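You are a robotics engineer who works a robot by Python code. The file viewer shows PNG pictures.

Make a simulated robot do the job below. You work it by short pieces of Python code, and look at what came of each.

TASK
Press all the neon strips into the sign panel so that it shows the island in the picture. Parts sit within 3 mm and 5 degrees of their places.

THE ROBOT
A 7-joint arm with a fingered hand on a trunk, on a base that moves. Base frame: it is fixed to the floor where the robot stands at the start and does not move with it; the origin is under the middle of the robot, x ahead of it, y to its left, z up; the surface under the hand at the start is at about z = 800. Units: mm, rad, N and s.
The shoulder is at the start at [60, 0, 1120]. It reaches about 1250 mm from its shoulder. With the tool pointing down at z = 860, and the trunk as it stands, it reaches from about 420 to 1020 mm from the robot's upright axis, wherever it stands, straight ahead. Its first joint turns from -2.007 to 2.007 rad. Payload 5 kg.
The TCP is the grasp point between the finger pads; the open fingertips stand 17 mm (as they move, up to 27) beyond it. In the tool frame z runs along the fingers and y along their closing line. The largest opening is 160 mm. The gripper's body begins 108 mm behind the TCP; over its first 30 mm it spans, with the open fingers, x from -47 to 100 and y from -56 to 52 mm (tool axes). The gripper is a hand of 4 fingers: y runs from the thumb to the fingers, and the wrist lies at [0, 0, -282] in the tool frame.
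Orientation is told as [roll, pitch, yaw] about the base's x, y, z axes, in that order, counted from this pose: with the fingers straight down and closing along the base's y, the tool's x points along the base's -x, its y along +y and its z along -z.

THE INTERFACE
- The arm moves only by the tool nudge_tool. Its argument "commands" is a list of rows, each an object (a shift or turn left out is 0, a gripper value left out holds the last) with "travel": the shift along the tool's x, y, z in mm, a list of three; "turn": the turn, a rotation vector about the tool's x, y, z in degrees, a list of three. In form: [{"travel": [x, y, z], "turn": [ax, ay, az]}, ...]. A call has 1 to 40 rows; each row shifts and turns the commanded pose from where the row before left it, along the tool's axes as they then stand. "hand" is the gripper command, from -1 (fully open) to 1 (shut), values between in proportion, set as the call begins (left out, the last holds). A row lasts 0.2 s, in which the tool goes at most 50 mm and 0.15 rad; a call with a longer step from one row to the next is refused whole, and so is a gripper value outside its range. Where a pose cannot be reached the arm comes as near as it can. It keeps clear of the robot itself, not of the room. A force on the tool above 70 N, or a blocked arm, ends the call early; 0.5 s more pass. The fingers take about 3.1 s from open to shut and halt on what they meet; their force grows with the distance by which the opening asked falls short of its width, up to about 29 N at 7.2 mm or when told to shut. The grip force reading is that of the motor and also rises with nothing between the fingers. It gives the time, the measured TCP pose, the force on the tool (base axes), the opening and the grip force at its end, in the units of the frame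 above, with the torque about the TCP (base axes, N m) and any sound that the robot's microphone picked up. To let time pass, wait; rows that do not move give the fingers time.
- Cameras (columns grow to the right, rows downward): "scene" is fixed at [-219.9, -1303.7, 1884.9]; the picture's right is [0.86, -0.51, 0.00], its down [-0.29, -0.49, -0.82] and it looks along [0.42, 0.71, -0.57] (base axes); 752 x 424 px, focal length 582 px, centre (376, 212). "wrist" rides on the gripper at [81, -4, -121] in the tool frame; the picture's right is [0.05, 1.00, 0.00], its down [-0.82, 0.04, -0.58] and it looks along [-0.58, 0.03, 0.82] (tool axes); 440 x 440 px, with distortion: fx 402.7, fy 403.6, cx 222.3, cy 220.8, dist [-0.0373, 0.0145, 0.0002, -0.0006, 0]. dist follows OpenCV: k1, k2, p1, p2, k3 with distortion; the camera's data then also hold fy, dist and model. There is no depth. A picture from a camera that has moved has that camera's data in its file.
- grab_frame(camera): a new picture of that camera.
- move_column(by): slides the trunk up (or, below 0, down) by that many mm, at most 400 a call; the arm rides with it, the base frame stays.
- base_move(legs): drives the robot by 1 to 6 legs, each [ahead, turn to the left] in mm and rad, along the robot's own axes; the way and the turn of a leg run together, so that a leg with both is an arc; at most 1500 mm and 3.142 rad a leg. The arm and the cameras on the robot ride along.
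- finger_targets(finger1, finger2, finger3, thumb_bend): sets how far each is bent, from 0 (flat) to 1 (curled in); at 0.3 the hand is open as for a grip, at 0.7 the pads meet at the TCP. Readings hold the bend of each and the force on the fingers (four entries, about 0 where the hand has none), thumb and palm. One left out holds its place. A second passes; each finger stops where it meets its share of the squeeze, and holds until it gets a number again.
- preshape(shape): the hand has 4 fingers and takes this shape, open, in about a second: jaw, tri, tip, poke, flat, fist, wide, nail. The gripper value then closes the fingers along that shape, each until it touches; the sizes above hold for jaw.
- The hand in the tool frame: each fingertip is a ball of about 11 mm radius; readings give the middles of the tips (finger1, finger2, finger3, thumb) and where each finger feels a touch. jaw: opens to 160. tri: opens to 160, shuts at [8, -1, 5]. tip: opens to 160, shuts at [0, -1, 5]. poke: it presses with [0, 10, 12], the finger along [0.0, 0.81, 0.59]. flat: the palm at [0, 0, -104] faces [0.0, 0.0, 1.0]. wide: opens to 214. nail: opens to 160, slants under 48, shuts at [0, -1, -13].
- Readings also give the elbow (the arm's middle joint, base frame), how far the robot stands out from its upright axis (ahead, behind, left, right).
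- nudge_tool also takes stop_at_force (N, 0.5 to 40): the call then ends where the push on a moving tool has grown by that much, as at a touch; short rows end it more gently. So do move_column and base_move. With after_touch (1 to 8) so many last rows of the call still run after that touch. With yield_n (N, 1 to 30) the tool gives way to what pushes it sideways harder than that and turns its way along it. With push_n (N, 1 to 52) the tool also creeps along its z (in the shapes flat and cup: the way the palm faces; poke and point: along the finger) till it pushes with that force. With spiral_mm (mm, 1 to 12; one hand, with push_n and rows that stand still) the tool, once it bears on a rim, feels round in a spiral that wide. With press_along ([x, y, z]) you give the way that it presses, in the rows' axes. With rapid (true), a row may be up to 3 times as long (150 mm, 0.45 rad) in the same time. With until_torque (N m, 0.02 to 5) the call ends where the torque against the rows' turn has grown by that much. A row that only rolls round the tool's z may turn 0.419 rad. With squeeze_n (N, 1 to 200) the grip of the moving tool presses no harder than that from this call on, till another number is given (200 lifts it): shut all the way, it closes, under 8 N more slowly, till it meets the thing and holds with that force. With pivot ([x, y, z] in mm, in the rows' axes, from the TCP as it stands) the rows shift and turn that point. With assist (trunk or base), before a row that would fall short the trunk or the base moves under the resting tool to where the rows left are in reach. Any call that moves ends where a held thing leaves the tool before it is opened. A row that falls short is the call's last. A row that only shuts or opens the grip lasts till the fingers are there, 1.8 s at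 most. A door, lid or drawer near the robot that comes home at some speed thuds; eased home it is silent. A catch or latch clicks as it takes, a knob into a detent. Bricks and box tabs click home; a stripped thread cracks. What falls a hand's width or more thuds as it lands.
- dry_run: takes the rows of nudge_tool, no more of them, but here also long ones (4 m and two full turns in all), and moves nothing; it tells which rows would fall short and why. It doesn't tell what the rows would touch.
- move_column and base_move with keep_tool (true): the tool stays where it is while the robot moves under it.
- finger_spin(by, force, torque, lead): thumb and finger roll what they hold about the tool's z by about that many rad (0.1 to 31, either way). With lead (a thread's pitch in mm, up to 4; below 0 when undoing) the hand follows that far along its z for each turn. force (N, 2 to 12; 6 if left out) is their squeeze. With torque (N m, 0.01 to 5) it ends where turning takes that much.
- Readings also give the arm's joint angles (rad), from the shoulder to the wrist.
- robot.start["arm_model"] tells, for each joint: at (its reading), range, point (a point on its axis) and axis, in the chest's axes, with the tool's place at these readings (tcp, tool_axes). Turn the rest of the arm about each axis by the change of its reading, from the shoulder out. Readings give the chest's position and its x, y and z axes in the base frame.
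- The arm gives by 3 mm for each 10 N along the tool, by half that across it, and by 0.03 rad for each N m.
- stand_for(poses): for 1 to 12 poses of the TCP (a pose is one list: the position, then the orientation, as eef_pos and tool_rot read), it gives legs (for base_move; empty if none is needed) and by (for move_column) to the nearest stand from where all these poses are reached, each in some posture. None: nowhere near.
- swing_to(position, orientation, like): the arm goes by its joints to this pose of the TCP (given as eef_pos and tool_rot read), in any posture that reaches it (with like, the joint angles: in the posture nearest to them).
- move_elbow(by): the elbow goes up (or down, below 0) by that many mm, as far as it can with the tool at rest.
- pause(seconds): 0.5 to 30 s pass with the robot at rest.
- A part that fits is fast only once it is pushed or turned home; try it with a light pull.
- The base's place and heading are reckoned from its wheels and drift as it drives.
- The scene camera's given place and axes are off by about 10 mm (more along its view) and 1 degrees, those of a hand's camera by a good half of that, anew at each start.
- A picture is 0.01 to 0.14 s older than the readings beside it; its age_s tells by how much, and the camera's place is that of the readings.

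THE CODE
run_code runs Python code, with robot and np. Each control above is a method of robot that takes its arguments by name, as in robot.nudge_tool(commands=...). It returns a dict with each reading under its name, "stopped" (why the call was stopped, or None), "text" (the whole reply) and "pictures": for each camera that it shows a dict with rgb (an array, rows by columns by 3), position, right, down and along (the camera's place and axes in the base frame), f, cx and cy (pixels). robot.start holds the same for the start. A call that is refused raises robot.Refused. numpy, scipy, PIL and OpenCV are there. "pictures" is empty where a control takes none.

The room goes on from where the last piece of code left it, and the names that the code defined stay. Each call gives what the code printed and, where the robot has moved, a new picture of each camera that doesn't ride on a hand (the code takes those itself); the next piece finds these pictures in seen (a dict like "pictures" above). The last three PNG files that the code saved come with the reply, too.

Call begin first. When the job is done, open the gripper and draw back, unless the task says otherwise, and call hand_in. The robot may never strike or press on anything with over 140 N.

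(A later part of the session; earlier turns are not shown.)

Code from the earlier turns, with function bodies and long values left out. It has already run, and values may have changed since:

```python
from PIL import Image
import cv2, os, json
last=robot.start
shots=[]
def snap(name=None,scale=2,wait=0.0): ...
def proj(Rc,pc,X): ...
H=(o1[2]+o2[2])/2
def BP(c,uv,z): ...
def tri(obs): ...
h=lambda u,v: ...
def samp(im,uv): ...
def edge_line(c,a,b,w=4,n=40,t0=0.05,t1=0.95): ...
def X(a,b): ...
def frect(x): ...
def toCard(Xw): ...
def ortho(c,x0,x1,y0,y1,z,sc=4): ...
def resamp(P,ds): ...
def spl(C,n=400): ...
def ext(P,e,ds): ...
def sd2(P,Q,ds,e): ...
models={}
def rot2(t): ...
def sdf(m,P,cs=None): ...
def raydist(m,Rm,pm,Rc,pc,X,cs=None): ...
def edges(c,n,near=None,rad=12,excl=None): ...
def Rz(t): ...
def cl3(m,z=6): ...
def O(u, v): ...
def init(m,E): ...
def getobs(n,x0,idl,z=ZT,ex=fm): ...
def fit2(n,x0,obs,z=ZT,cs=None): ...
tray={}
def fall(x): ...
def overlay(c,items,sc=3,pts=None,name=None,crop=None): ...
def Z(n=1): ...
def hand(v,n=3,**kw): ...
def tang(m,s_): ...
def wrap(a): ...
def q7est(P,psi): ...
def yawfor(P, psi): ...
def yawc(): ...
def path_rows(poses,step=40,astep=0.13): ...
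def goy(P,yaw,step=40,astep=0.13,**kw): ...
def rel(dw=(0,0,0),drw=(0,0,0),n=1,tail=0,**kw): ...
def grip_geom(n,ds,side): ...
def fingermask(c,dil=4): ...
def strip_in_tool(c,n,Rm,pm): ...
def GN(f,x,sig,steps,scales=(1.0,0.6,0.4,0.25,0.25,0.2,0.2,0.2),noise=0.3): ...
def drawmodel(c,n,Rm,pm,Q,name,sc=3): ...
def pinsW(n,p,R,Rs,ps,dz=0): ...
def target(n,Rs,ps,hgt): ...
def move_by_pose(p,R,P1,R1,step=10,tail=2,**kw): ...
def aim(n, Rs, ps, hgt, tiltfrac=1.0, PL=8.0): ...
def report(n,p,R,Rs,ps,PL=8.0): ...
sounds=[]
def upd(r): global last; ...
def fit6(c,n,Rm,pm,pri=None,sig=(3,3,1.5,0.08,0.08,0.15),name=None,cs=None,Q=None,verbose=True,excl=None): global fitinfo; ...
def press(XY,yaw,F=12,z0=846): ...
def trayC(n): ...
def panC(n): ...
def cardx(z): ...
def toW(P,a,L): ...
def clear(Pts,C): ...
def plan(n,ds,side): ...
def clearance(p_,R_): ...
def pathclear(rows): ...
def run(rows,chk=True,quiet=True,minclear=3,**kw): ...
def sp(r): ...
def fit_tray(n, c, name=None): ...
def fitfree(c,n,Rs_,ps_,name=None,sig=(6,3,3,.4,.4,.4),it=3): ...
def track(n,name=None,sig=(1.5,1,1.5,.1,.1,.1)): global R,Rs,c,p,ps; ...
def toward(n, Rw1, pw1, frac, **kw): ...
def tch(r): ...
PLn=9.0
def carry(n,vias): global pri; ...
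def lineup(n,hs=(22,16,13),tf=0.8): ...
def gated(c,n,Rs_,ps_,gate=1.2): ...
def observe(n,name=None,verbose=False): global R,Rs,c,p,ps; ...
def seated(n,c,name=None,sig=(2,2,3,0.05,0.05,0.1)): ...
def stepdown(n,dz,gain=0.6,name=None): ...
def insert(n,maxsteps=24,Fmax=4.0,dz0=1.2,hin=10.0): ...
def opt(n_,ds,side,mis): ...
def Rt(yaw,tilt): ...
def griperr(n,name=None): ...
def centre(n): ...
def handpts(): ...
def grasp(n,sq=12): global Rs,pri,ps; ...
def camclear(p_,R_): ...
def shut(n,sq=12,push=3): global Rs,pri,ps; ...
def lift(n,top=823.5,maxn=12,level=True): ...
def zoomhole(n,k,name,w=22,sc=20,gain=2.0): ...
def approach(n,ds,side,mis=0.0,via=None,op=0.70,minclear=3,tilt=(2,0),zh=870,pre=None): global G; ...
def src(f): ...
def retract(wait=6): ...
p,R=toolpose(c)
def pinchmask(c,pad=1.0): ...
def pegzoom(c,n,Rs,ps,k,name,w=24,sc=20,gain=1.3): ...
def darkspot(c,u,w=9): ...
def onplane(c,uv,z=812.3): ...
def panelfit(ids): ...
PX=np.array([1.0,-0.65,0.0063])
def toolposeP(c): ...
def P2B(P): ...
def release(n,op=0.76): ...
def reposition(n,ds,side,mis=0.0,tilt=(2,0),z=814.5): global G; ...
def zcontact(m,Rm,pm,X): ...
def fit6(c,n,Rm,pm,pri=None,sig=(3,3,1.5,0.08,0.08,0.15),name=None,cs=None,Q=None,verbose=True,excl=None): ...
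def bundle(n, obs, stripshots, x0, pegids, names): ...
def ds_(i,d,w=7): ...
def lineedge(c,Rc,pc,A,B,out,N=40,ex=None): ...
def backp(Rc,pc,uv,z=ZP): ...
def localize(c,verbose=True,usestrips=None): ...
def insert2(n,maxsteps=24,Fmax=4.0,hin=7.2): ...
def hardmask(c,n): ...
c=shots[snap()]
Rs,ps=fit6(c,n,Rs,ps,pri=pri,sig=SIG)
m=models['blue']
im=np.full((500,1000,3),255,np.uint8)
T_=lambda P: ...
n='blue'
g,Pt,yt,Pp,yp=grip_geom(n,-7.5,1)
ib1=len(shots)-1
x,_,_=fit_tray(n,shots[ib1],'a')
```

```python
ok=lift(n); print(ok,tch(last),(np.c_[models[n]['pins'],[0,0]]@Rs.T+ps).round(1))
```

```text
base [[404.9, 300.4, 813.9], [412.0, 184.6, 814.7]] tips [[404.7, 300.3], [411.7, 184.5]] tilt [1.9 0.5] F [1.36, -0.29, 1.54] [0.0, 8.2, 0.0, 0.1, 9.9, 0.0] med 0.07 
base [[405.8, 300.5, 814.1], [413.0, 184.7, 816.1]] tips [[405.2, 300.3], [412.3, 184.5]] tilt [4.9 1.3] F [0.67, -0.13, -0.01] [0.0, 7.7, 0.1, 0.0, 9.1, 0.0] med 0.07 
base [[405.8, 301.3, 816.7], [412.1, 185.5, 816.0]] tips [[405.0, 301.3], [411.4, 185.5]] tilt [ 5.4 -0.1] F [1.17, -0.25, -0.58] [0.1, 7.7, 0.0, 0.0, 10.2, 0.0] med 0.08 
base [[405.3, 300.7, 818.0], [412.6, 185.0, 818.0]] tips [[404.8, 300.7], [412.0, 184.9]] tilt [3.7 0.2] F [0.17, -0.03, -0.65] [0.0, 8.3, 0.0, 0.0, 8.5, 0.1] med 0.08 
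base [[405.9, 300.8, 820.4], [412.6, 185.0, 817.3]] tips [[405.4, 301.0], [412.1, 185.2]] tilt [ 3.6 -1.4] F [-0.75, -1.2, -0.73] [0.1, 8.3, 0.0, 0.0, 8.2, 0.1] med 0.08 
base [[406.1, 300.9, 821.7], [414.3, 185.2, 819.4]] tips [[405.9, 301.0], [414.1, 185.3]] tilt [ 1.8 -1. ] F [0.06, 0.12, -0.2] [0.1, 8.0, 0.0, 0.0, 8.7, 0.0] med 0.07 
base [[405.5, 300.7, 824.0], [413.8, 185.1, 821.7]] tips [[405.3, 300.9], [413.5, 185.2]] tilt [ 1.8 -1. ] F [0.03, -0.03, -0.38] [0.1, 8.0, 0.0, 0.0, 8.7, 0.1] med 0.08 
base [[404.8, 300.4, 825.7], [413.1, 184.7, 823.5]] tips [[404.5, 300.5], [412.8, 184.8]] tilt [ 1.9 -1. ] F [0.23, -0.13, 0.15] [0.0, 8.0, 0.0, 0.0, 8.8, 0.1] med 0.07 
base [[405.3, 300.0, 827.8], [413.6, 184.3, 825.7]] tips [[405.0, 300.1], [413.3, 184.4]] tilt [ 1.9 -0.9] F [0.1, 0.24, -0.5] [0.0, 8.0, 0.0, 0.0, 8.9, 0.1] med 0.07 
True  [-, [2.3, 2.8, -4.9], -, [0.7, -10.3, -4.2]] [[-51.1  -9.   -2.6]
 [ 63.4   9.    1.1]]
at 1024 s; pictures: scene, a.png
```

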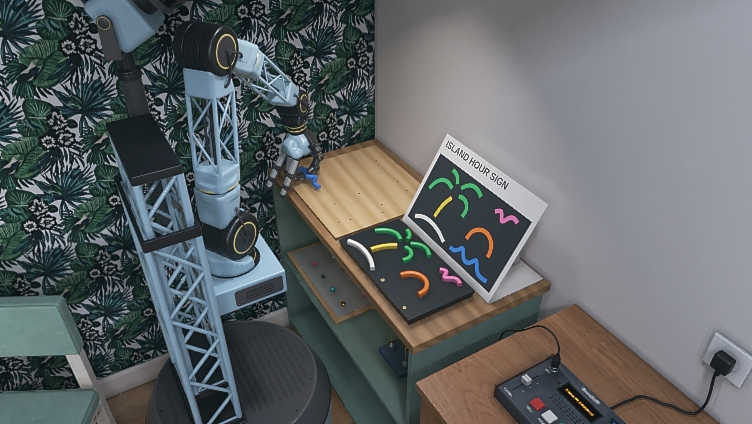

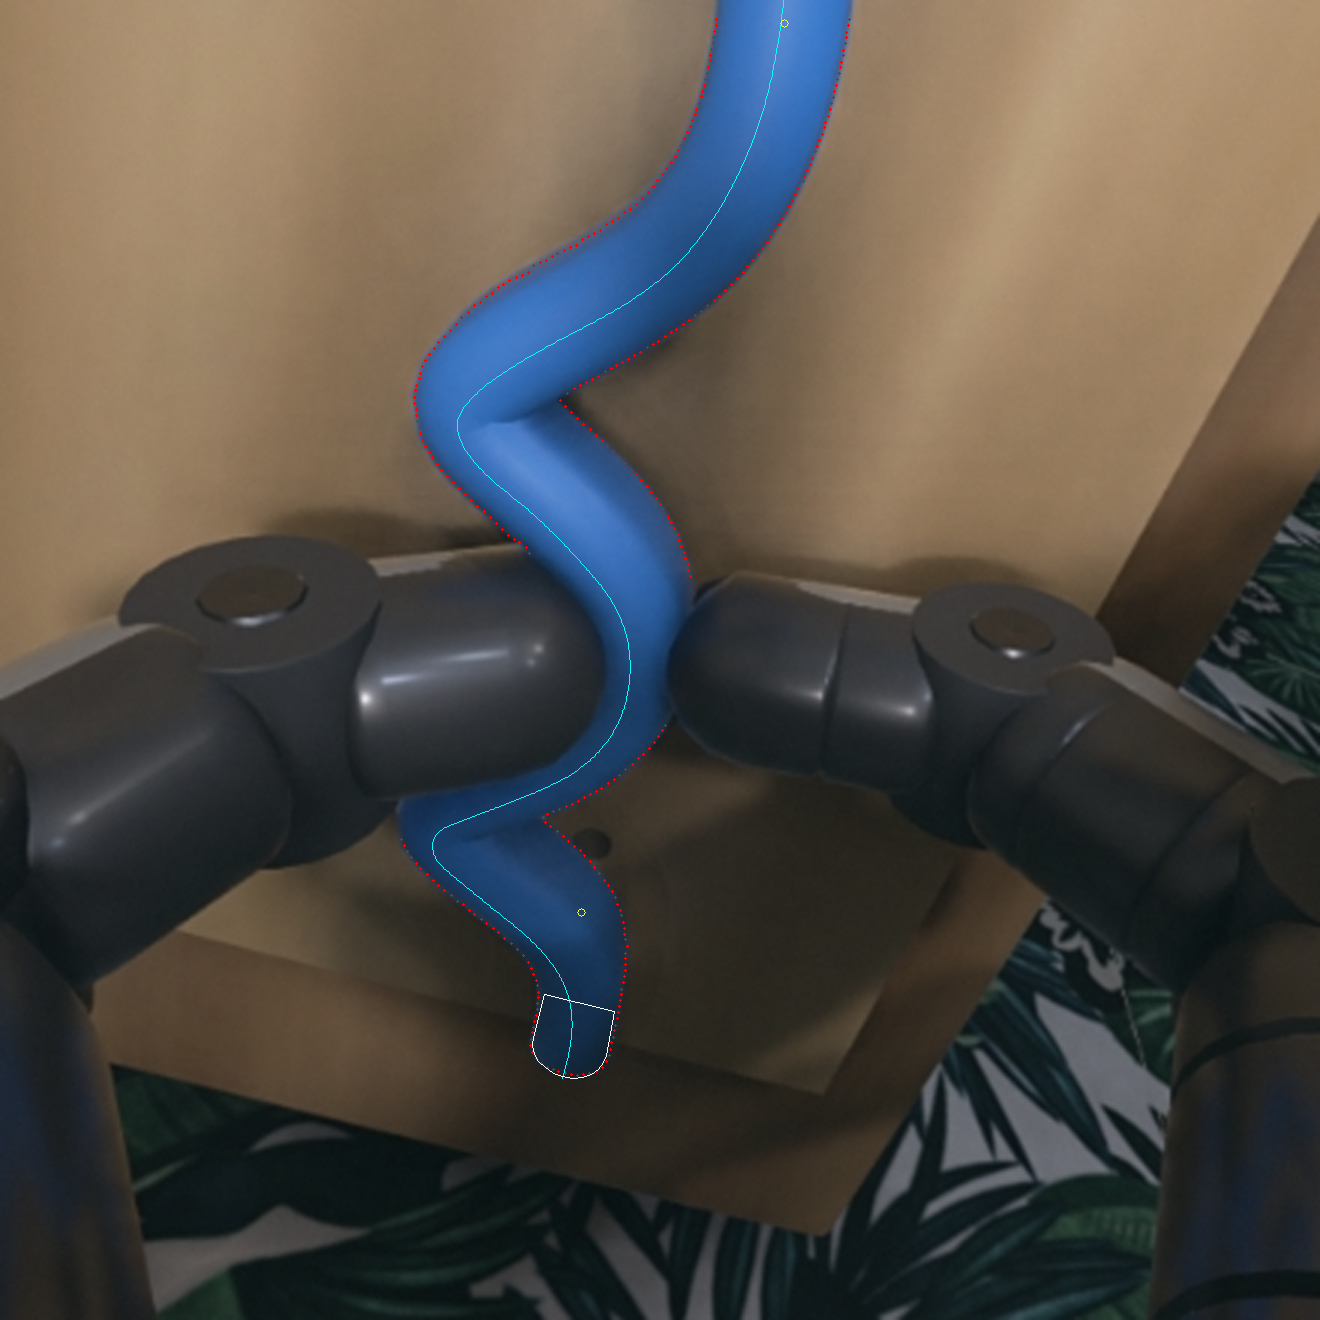

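```python
rel((0,0,15),n=3,tail=3); track(n); print(last['tool_rot'],np.degrees(Rs[:,2]).round(1),(np.c_[models[n]['pins'],[0,0]]@Rs.T+ps).round(1).tolist())
retract(6); track(n,'a'); print(np.degrees(Rs[:,2]).round(1),(np.c_[models[n]['pins'],[0,0]]@Rs.T+ps).round(1).tolist())
```

```text
base [[405.0, 299.1, 844.2], [413.0, 183.4, 842.2]] tips [[404.7, 299.2], [412.8, 183.6]] tilt [ 1.9 -0.8] F [-0.27, 0.06, -0.44] [0.0, 8.0, 0.0, 0.1, 8.8, 0.1] med 0.06 
[-0.084, 0.024, 1.793] [  2.7  -6.4 -56.9] [[-51.0, -9.0, -2.7], [63.6, 9.0, 0.8]]
spare [29.8, 120.4, -10.9] [-29.9, 125.7, -16.1] [0.02, -0.06, -0.35] [0.1, 8.0, 0.1, 0.1, 8.8, 0.0]  [-, [1.8, 3.3, -6.1], -, [1.6, -9.4, -4.3]]
base [[404.9, 299.2, 843.9], [413.1, 183.6, 841.7]] tips [[404.7, 299.4], [412.9, 183.7]] tilt [ 1.4 -1. ] F [0.02, -0.06, -0.35] [0.1, 8.0, 0.1, 0.1, 8.8, 0.0] med 0.06 
[  2.8  -5.9 -56.9] [[-51.1, -9.0, -2.5], [63.4, 9.0, 1.3]]
at 1032 s; pictures: scene, a.png
```

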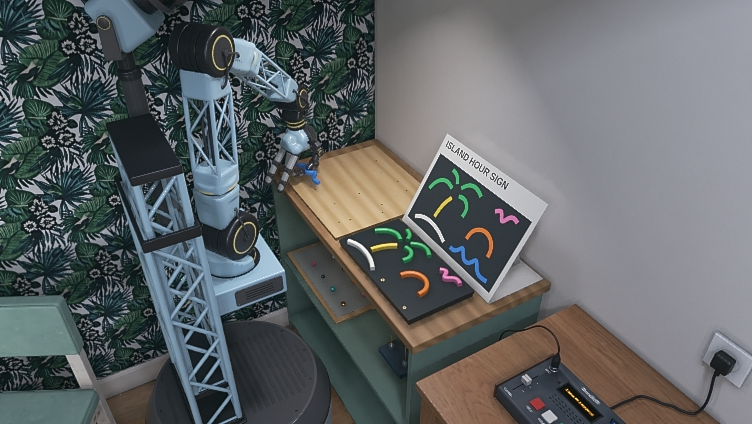

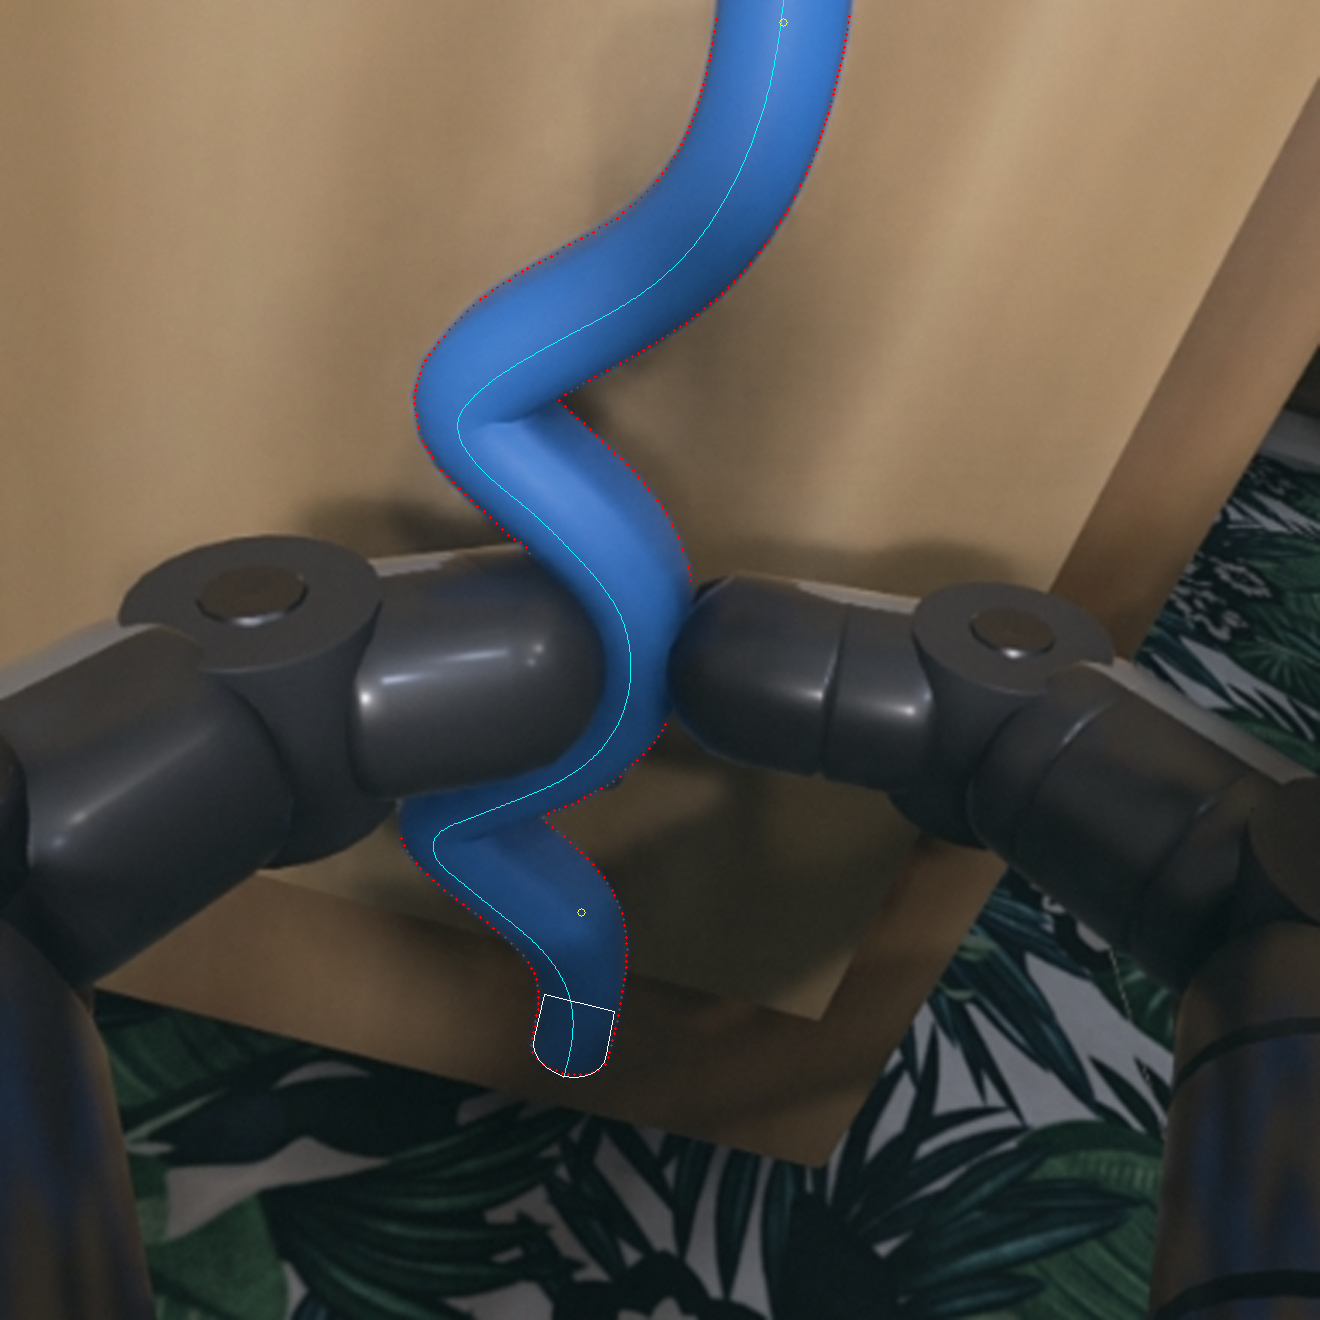

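```python
OFF=np.zeros(3); pri=(Rs,ps); rel((0,0,40),n=3)
for P,yw in (((460,190,892),1.2),((480,120,892),-1.5),((470,20,897),-3.7)):
    r=goy(P,yw,step=20,astep=0.08); assert not r['stopped']
rel(tail=2); track(n); print(np.degrees(Rs[:,2]).round(1),last['joint angles'][6])
for P,yw in (((430,-110,902),-4.45),((385,-320,900),-4.58)):
    r=goy(P,yw,step=20,astep=0.08); assert not r['stopped']
P1,R1=aim(n,Rs,ps,40,0.0,PLn); yw=G['yp']+wrap(np.arctan2(-R1[0,1],R1[1,1])-G['yp']); goy(P2B(P1)+[0,0,15],yw+PX[2],step=15); goy(P2B(P1),yw+PX[2],step=10,quiet=False); rel(tail=3)
observe(n,'a',verbose=True)
```

```text
base [[431.5, 53.3, 898.6], [519.9, -21.7, 896.0]] tips [[430.7, 52.7], [519.1, -22.4]] tilt [5.7 4.7] F [-0.07, -0.05, -0.18] [0.1, 7.7, 0.0, 0.1, 8.9, 0.0] med 0.11 
[  2.3  -6.8 -56.8] 2.178
t 1057.1 pos [369.7, -370.0, 865.9] rot [0.004, 0.002, 1.678] F [0.7, 0.6, -0.2] T [-0.01, -0.03, 0.01] gap 127.7 ff 8.4 stop None
  clear {'wall': 328.2, 'lwall': 704.1, 'card': 166.9} q7 2.103
loc [] [('gL', 24), ('orange', 151), ('yellow', 103)] edge 77 th 0 rms 0.07 d [-0.11 -0.14 -0.49] [ 1.8  0.3 -0.9] sd [0.08 0.1  0.13] b 0.02 p [ 369.68 -368.81  864.42]
blue N 270 med 0.08 bias 0.32 d [ 0.59 -0.02 -0.5 ] [ 1.3  1.6 -0.5] sd [0.17 0.04 0.33] [0.5 0.2 0. ] up [ 0.021 -0.082 -0.996] pins [[-50.4, -8.7, -1.8], [64.3, 8.2, -0.7]]
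z 864.4 err [[0.8, -0.5], [1.2, -0.5]] h [41.2 39.3] tilt [ 4.7 -1.1] inh [-1.8 -0.7] F [0.06, 0.05, -0.49] ff [0.0, 7.6, 0.0, 0.0, 8.9] rings 0 N 270 med 0.08 b 0.32
at 1058 s; pictures: scene, a.png
```

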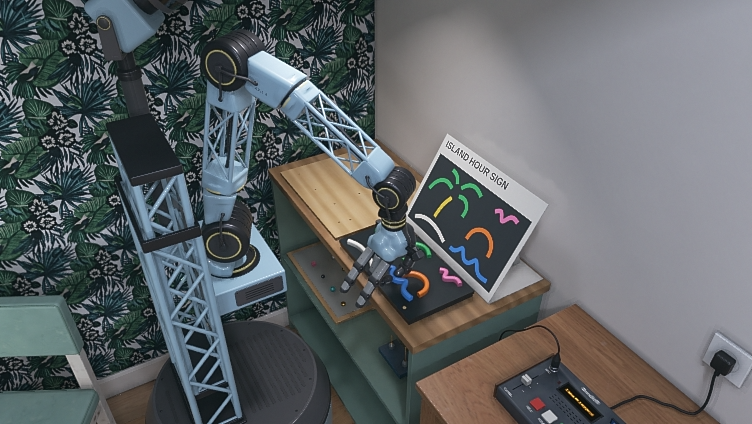

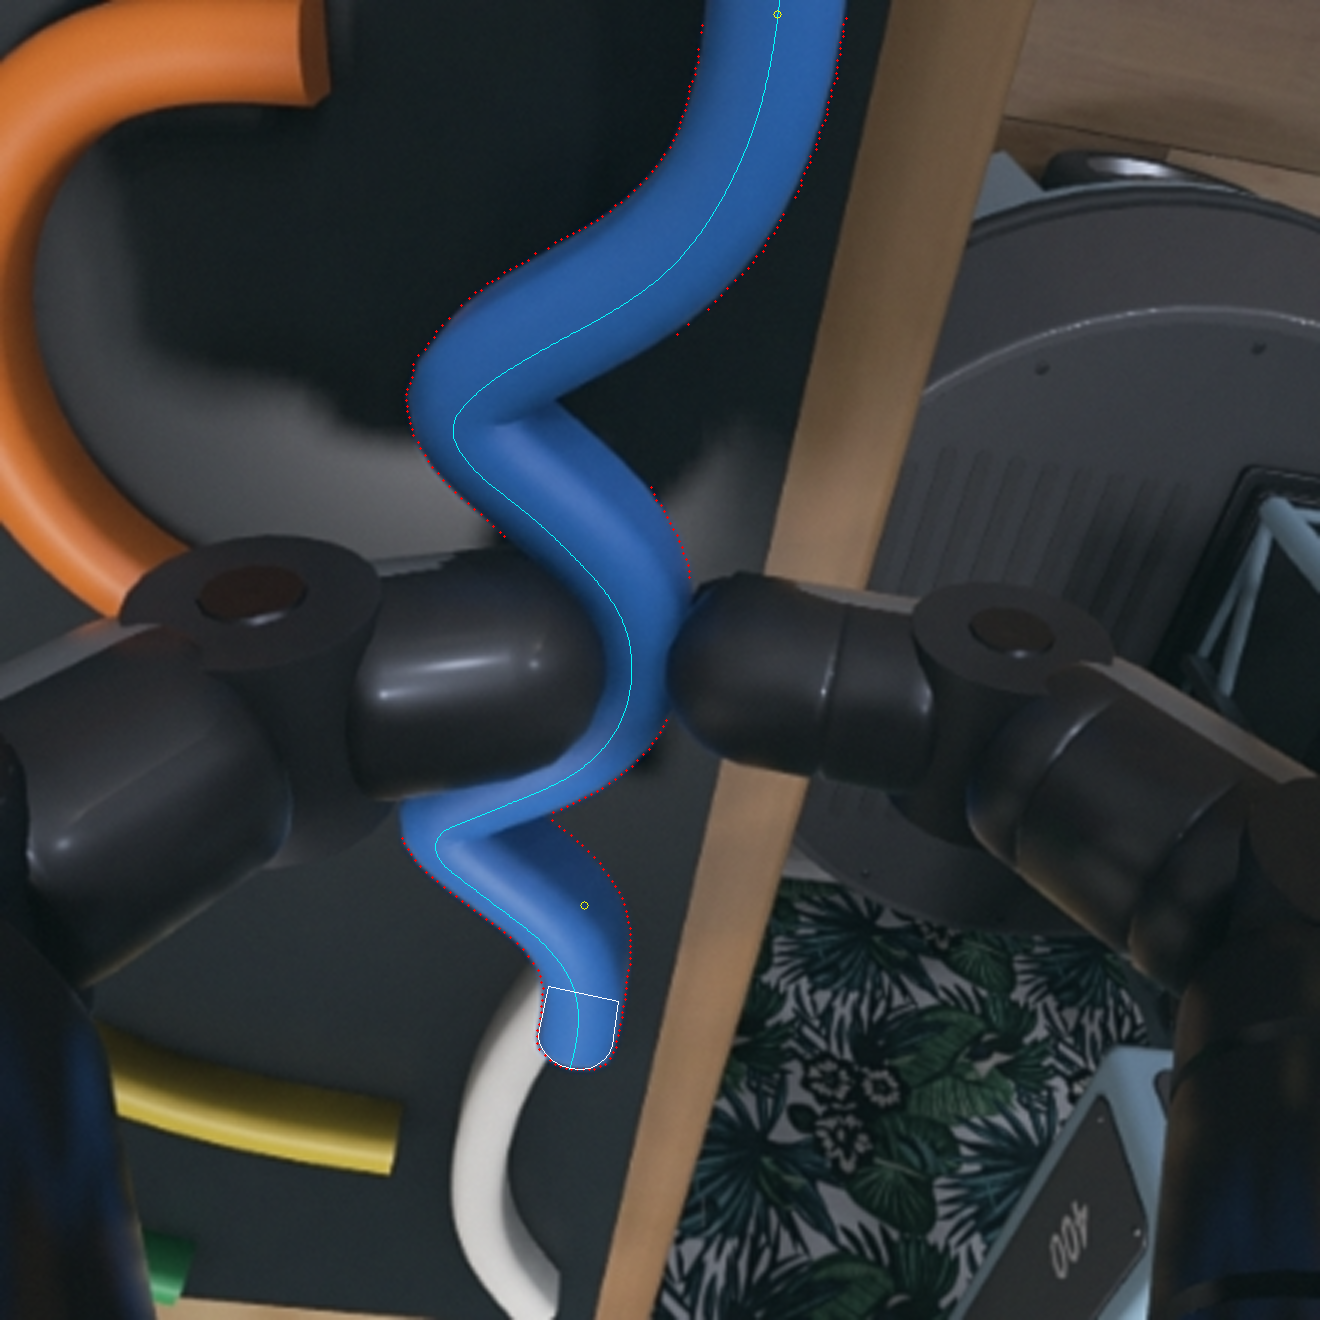

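```python
_hm2=hardmask
def hardmask(c,n):
    if n=='blue':
        im=cv2.GaussianBlur(c['rgb'].astype(np.float32),(0,0),0.6); R,G,B=im[...,0],im[...,1],im[...,2]; S=R+G+B+6
        return ((B-R)/S>0.24)&(B>50)
    return _hm2(c,n)
SIG=(2,1.5,0.4,.08,.08,.1)
observe(n,'b',verbose=True); observe(n,'b'); lineup(n,tf=0.9); print(last['tool_rot'],[(R@np.array(t)+p).round(1).tolist() for t in last['fingertips']])
```

```text
loc [] [('gL', 24), ('orange', 151), ('yellow', 104)] edge 77 th 0 rms 0.07 d [-0.1  -0.12 -0.46] [ 1.6  0.4 -0.9] sd [0.08 0.1  0.14] b 0.02 p [ 369.68 -368.8   864.45]
blue N 321 med 0.07 bias 0.27 d [ 0.3  -0.09  0.01] [ 1.3  1.2 -0.5] sd [0.11 0.04 0.24] [0.4 0.1 0. ] up [ 0.027 -0.081 -0.996] pins [[-50.8, -8.8, -1.6], [64.0, 8.1, 0.1]]
z 864.5 err [[0.9, -0.1], [1.2, -0.1]] h [41.  38.5] tilt [ 4.8 -1.4] inh [-1.6  0.1] F [0.06, 0.05, -0.49] ff [0.0, 7.6, 0.0, 0.0, 8.9] rings 0 N 321 med 0.07 b 0.27 
z 864.4 err [[0.8, -0.2], [1.2, -0.2]] h [41.  38.6] tilt [ 4.9 -1.4] inh [-1.6 -0. ] F [0.06, 0.05, -0.49] ff [0.0, 7.6, 0.0, 0.0, 8.9] rings 0 N 321 med 0.07 b 0.26 
z 847.0 err [[0.1, -0.2], [-0.1, -0.2]] h [22.2 22.8] tilt [0.7 0.3] inh [-1.4  0. ] F [0.12, 0.26, -0.56] ff [0.1, 7.7, 0.1, 0.0, 8.7] rings 0 N 319 med 0.07 b 0.29 
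z 840.0 err [[0.5, -0.0], [0.4, -0.0]] h [15.7 15.4] tilt [ 0.6 -0.2] inh [-1.4 -0.1] F [0.07, -0.07, -0.24] ff [0.1, 7.7, 0.0, 0.0, 8.8] rings 0 N 320 med 0.06 b 0.30 
z 838.1 err [[-0.2, 0.3], [-0.3, 0.3]] h [13.7 13.6] tilt [ 0.7 -0.1] inh [-1.4 -0.1] F [0.12, -0.17, -0.34] ff [0.0, 7.8, 0.0, 0.1, 8.8] rings 0 N 321 med 0.07 b 0.30 
[-0.08, 0.023, 1.671] [[250.3, -409.1, 839.9], [356.6, -369.4, 849.1], [239.0, -350.1, 843.4], [385.7, -365.7, 853.3]]
at 1062 s; pictures: scene, b.png, a.png
```

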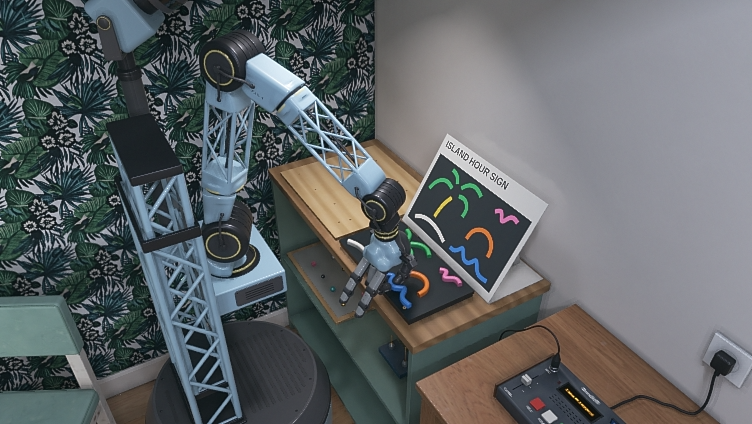

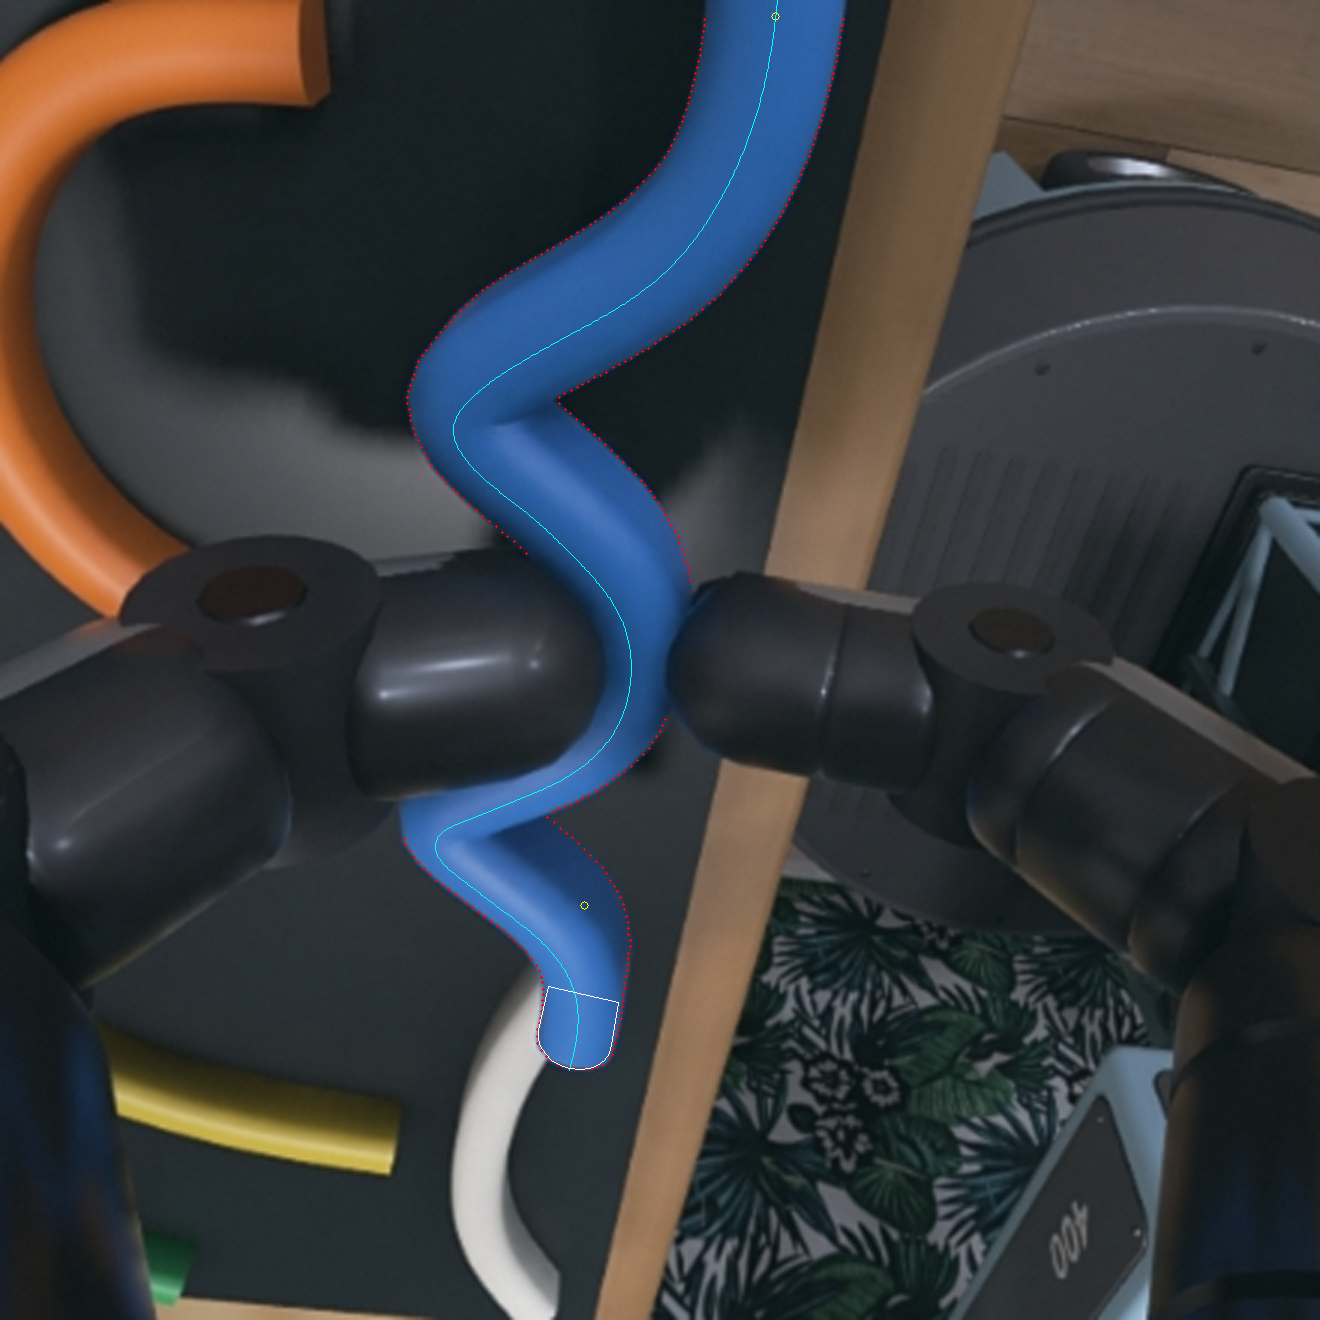

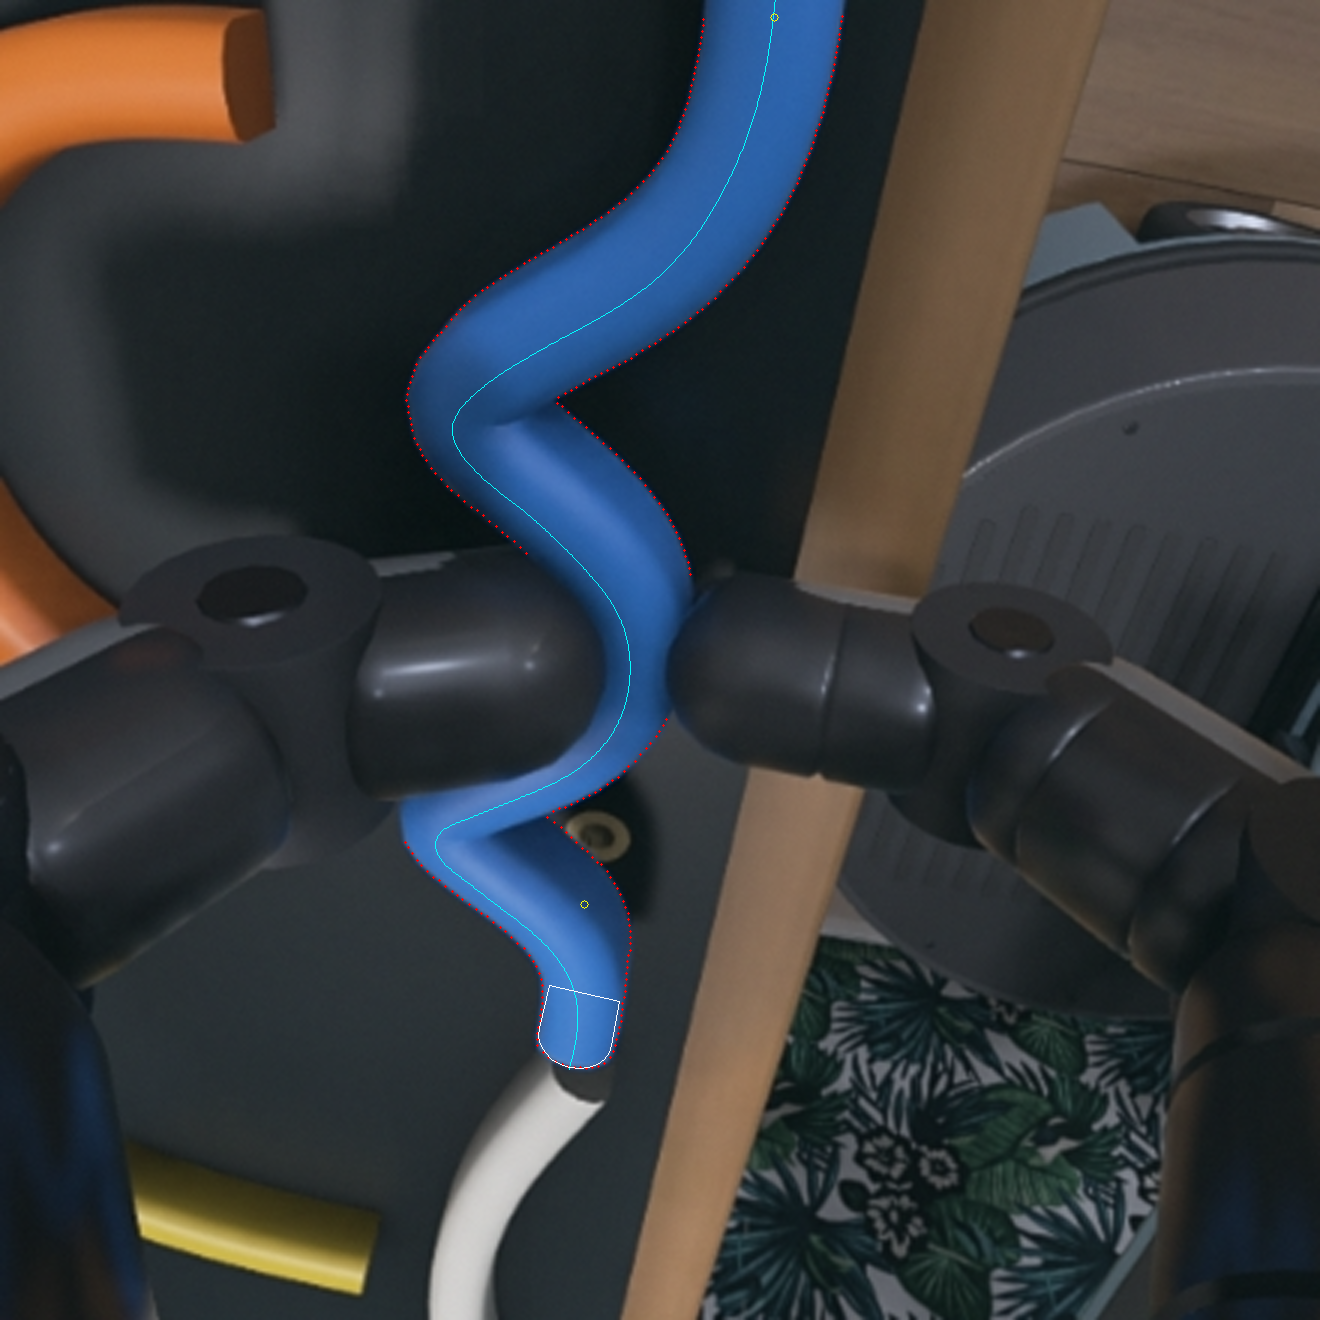

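```python
zoomhole(n,0,'b',gain=2.0); localize(c)
Rc,pc=c['Rc'],c['pc']; u=proj(Rc,pc,H[1])[0]
a=np.radians(np.linspace(0,360,60,endpoint=False)); P0=H[1]+np.c_[np.cos(a),np.sin(a),0*a]*5.1; uu=proj(Rc,pc,P0); dv=uu-u; k=(dv@np.array([-0.7,0.7]))<2
o=np.linspace(0.72,1.35,64); pr=samp(c['rgb'],u+o[None,:,None]*dv[k][:,None,:])[...,0]
al=(pr-pr[:,-4:].mean(1)[:,None])/(pr[:,:10].max(1)-pr[:,-4:].mean(1))[:,None]; t=o[np.argmax((al<0.5)&(o>0.82),1)]; W=backp(Rc,pc,u+t[:,None]*dv[k])
A=np.c_[2*W,np.ones(len(W))]; sol=np.linalg.lstsq(A,(W**2).sum(1),rcond=None)[0]; print('ring',sol[:2]-H[1][:2],np.sqrt(sol[2]+sol[0]**2+sol[1]**2))
```

```text
loc [] [('orange', 91), ('yellow', 94)] edge 61 th 0 rms 0.06 d [-0.09  0.43  0.19] [ 1.5 -0.3 -1.6] sd [0.05 0.11 0.19] b -0.01 p [ 367.84 -368.2   838.15]
ring [-0.01302341 -0.46119072] 5.09663144993023
at 1062 s; pictures: b.png
```

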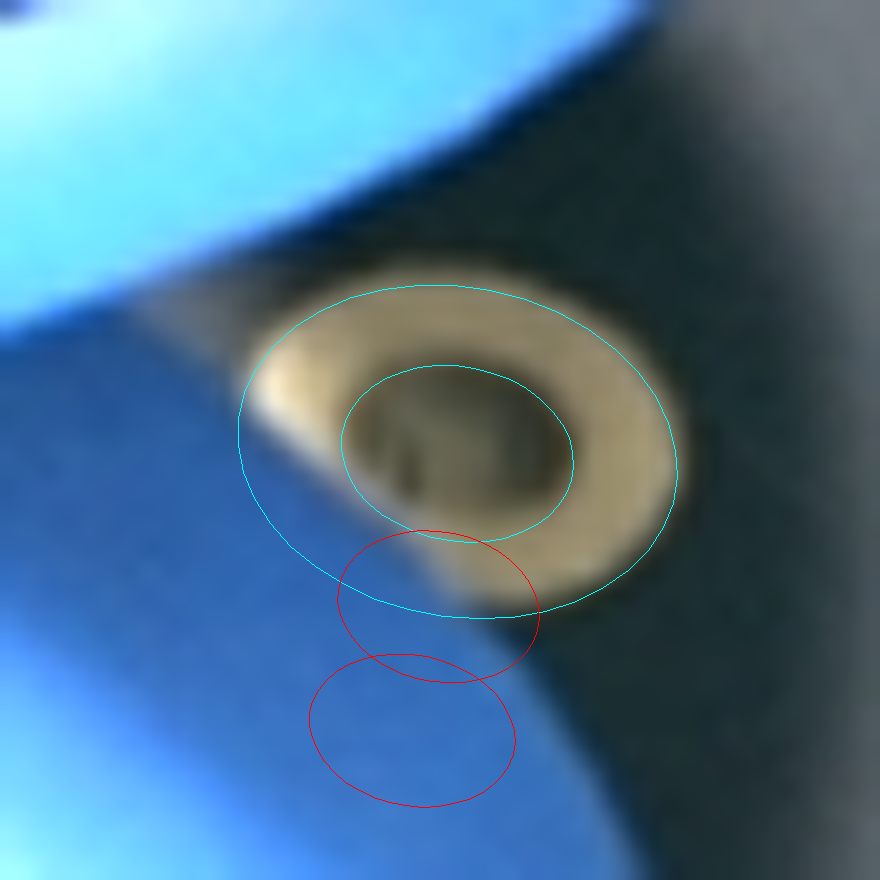

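```python
OFF=np.array([0,-0.3,0]); SIG=(2,1.5,0.6,.08,.08,.1); insert2(n,maxsteps=24)
```

```text
z 837.0 err [[-0.2, 0.3], [-0.3, 0.3]] h [12.6 12.6] tilt [ 0.7 -0.1] inh [-1.4 -0.2] F [0.31, 0.19, -0.4] ff [0.0, 7.6, 0.1, 0.0, 8.8] rings 0 N 320 med 0.07 b 0.30 
z 835.0 err [[-0.6, -0.6], [-0.7, -0.6]] h [10.7 10.5] tilt [ 0.8 -0.2] inh [-1.5 -0.3] F [0.02, -0.01, -0.15] ff [0.0, 7.7, 0.1, 0.1, 8.8] rings 0 N 320 med 0.07 b 0.29 
z 833.8 err [[-0.0, 0.0], [-0.1, 0.0]] h [9.4 9.5] tilt [ 0.8 -0. ] inh [-1.5 -0.3] F [0.02, 0.17, -0.16] ff [0.0, 7.6, 0.0, 0.0, 8.8] rings 0 N 320 med 0.07 b 0.29 
z 833.1 err [[-0.5, -0.7], [-0.6, -0.7]] h [8.8 8.5] tilt [ 0.7 -0.2] inh [-1.4 -0.1] F [0.17, -0.05, -0.27] ff [0.0, 7.7, 0.1, 0.0, 8.9] rings 0 N 319 med 0.07 b 0.30 
z 832.7 err [[0.0, -0.0], [-0.1, -0.0]] h [8.4 8.3] tilt [ 1.  -0.1] inh [-1.5 -0.4] F [-0.05, -0.46, -0.44] ff [0.0, 7.7, 0.0, 0.0, 8.9] rings 0 N 320 med 0.06 b 0.29 
z 831.5 err [[0.2, -0.0], [0.1, -0.0]] h [7.1 6.8] tilt [ 0.8 -0.2] inh [-1.4 -0.1] F [-0.02, 0.2, -0.54] ff [0.1, 7.7, 0.2, 0.0, 8.8] rings 0 N 319 med 0.06 b 0.30 
z 830.2 err [[0.1, -0.1], [-0.0, -0.1]] h [5.9 5.6] tilt [ 0.8 -0.2] inh [-1.5 -0.2] F [-0.09, -0.25, -0.4] ff [0.0, 7.8, 0.0, 0.1, 8.7] rings 0 N 319 med 0.07 b 0.29 
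z 828.8 err [[0.2, -0.1], [0.1, -0.1]] h [4.4 4.1] tilt [ 0.7 -0.2] inh [-1.4 -0. ] F [-0.27, 0.15, -0.59] ff [0.0, 7.6, 0.1, 0.0, 8.9] rings 0 N 320 med 0.06 b 0.30 
z 827.5 err [[0.5, -0.3], [0.1, -0.2]] h [2.9 3.4] tilt [1.2 0.2] inh [-1.2 -0.6] F [-0.23, 0.6, 0.33] ff [0.0, 8.8, 0.0, 0.1, 9.5] rings 0 N 317 med 0.06 b 0.28 
z 826.0 err [[0.6, -0.2], [0.2, -0.2]] h [1.2 2. ] tilt [0.3 0.4] inh [-0.9 -0.7] F [-1.18, 0.25, -0.1] ff [0.0, 9.1, 0.0, 0.0, 9.1] rings 0 N 316 med 0.06 b 0.29 
z 826.1 err [[0.6, -0.2], [0.2, -0.2]] h [1.2 1.9] tilt [0.3 0.3] inh [-0.9 -0.6] F [-1.15, 0.09, -0.07] ff [0.0, 9.2, 0.1, 0.0, 9.0] rings 0 N 316 med 0.06 b 0.29 
z 824.0 err [[0.5, -0.3], [0.1, -0.2]] h [-1.2  0.4] tilt [0.3 0.8] inh [-0.6 -1.1] F [-0.65, 0.59, -0.02] ff [0.0, 8.9, 0.0, 0.0, 9.5] rings 0 N 318 med 0.07 b 0.29 
z 823.1 err [[0.4, -0.2], [0.1, -0.2]] h [-1.3 -1.2] tilt [-0.1  0.1] inh [-1.4 -0.6] F [-0.18, 0.05, 0.67] ff [0.0, 8.7, 0.0, 0.0, 9.7] rings 0 N 316 med 0.06 b 0.27 
   >> heard: snap
z 823.2 err [[0.2, 0.1], [0.0, 0.1]] h [-1.1 -1.3] tilt [-0.3 -0.1] inh [-1.4 -0.3] F [1.49, -0.68, 3.35] ff [0.0, 8.6, 0.0, 0.1, 11.6] rings 0 N 319 med 0.06 b 0.30 
sound [(1080.3, 'heard: snap')]
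at 1080 s; pictures: scene, a.png
```

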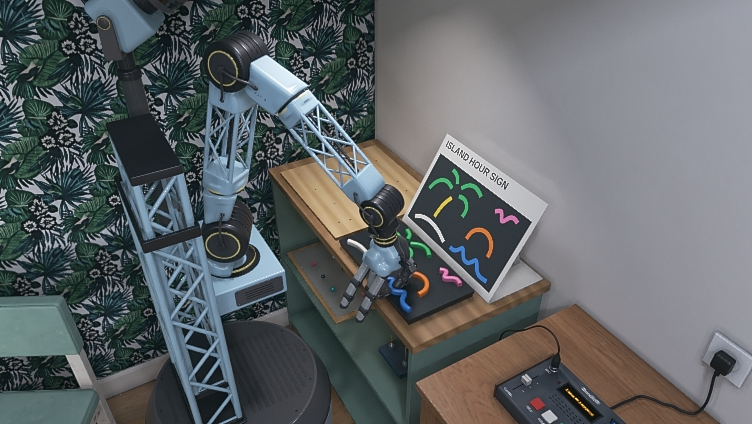

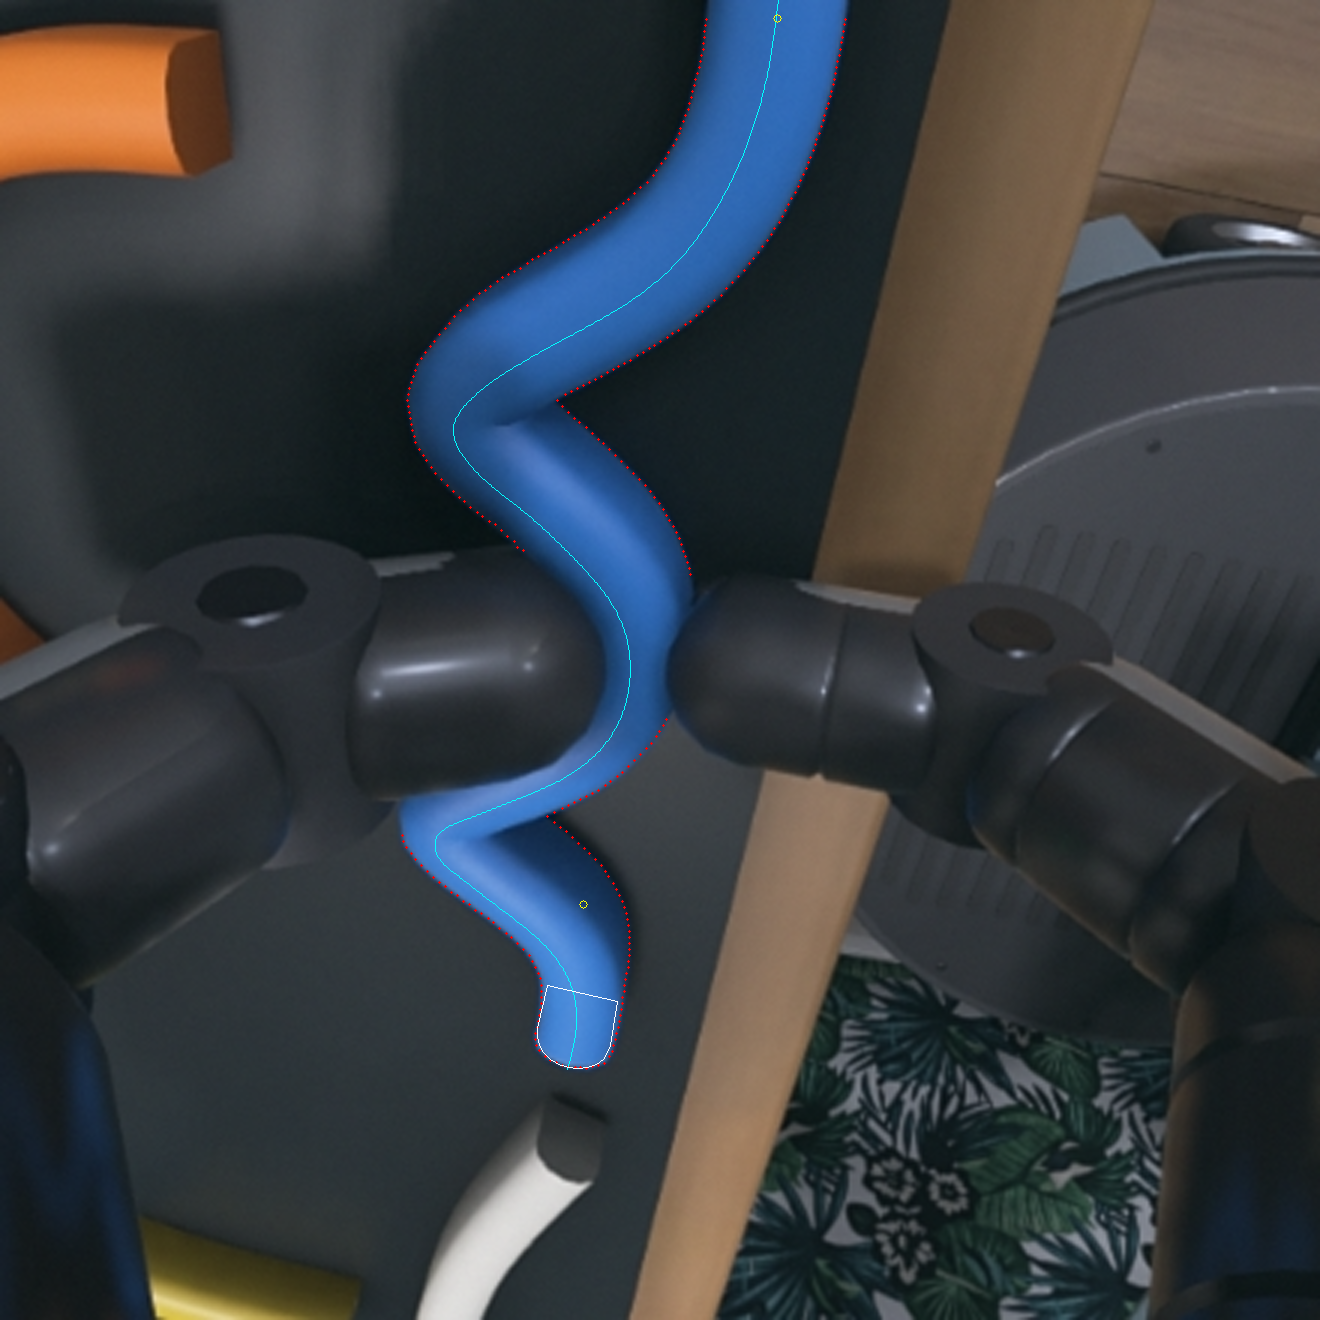

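```python
release(n); print(sounds)
goy((400,-300,940),-3.0); goy((400,-290,1000),-1.0); goy((390,-290,1040),0.0,quiet=False); hand(-0.6,n=8); rel(tail=2); io1=snap('w')
```

```text
unloaded [0.49, -0.12, 0.41]
open 20.1 [0.0, 1.2, 0.0, 0.1, 0.1, 0.0] [0.11, -0.03, 0.73]
t 1086.0 pos [369.7, -369.8, 850.1] rot [-0.095, 0.025, 1.674] F [-0.1, 0.7, -0.2] T [0.03, 0.03, 0.02] gap 18.7 ff 0.1 stop None
loc [] [('orange', 142), ('yellow', 111)] edge 71 th 0 rms 0.06 d [ 0.19  0.8  -0.62] [ 1.3 -0.6 -0.4] sd [0.06 0.1  0.15] b -0.01 p [ 367.57 -368.35  850.18]
blue base - socket [[0.2, -0.5, -0.2], [-0.1, -0.5, 0.5]] tilt [0.1 0.3] 304
[(339.3, 'heard: snap'), (418.7, 'heard: snap'), (519.4, 'heard: snap'), (642.7, 'heard: snap'), (779.9, 'heard: snap'), (879.0, 'heard: snap'), (978.0, 'heard: snap'), (1080.3, 'heard: snap')]
t 1095.9 pos [391.6, -291.8, 1038.3] rot [-0.006, 0.003, 0.007] F [-0.4, -1.3, 0.3] T [0.01, 0.01, -0.01] gap 18.7 ff 0.1 stop None
  clear {'wall': 246.0, 'lwall': 574.1, 'card': 139.3} q7 -2.211
at 1100 s; pictures: scene, c.png, w.png
```

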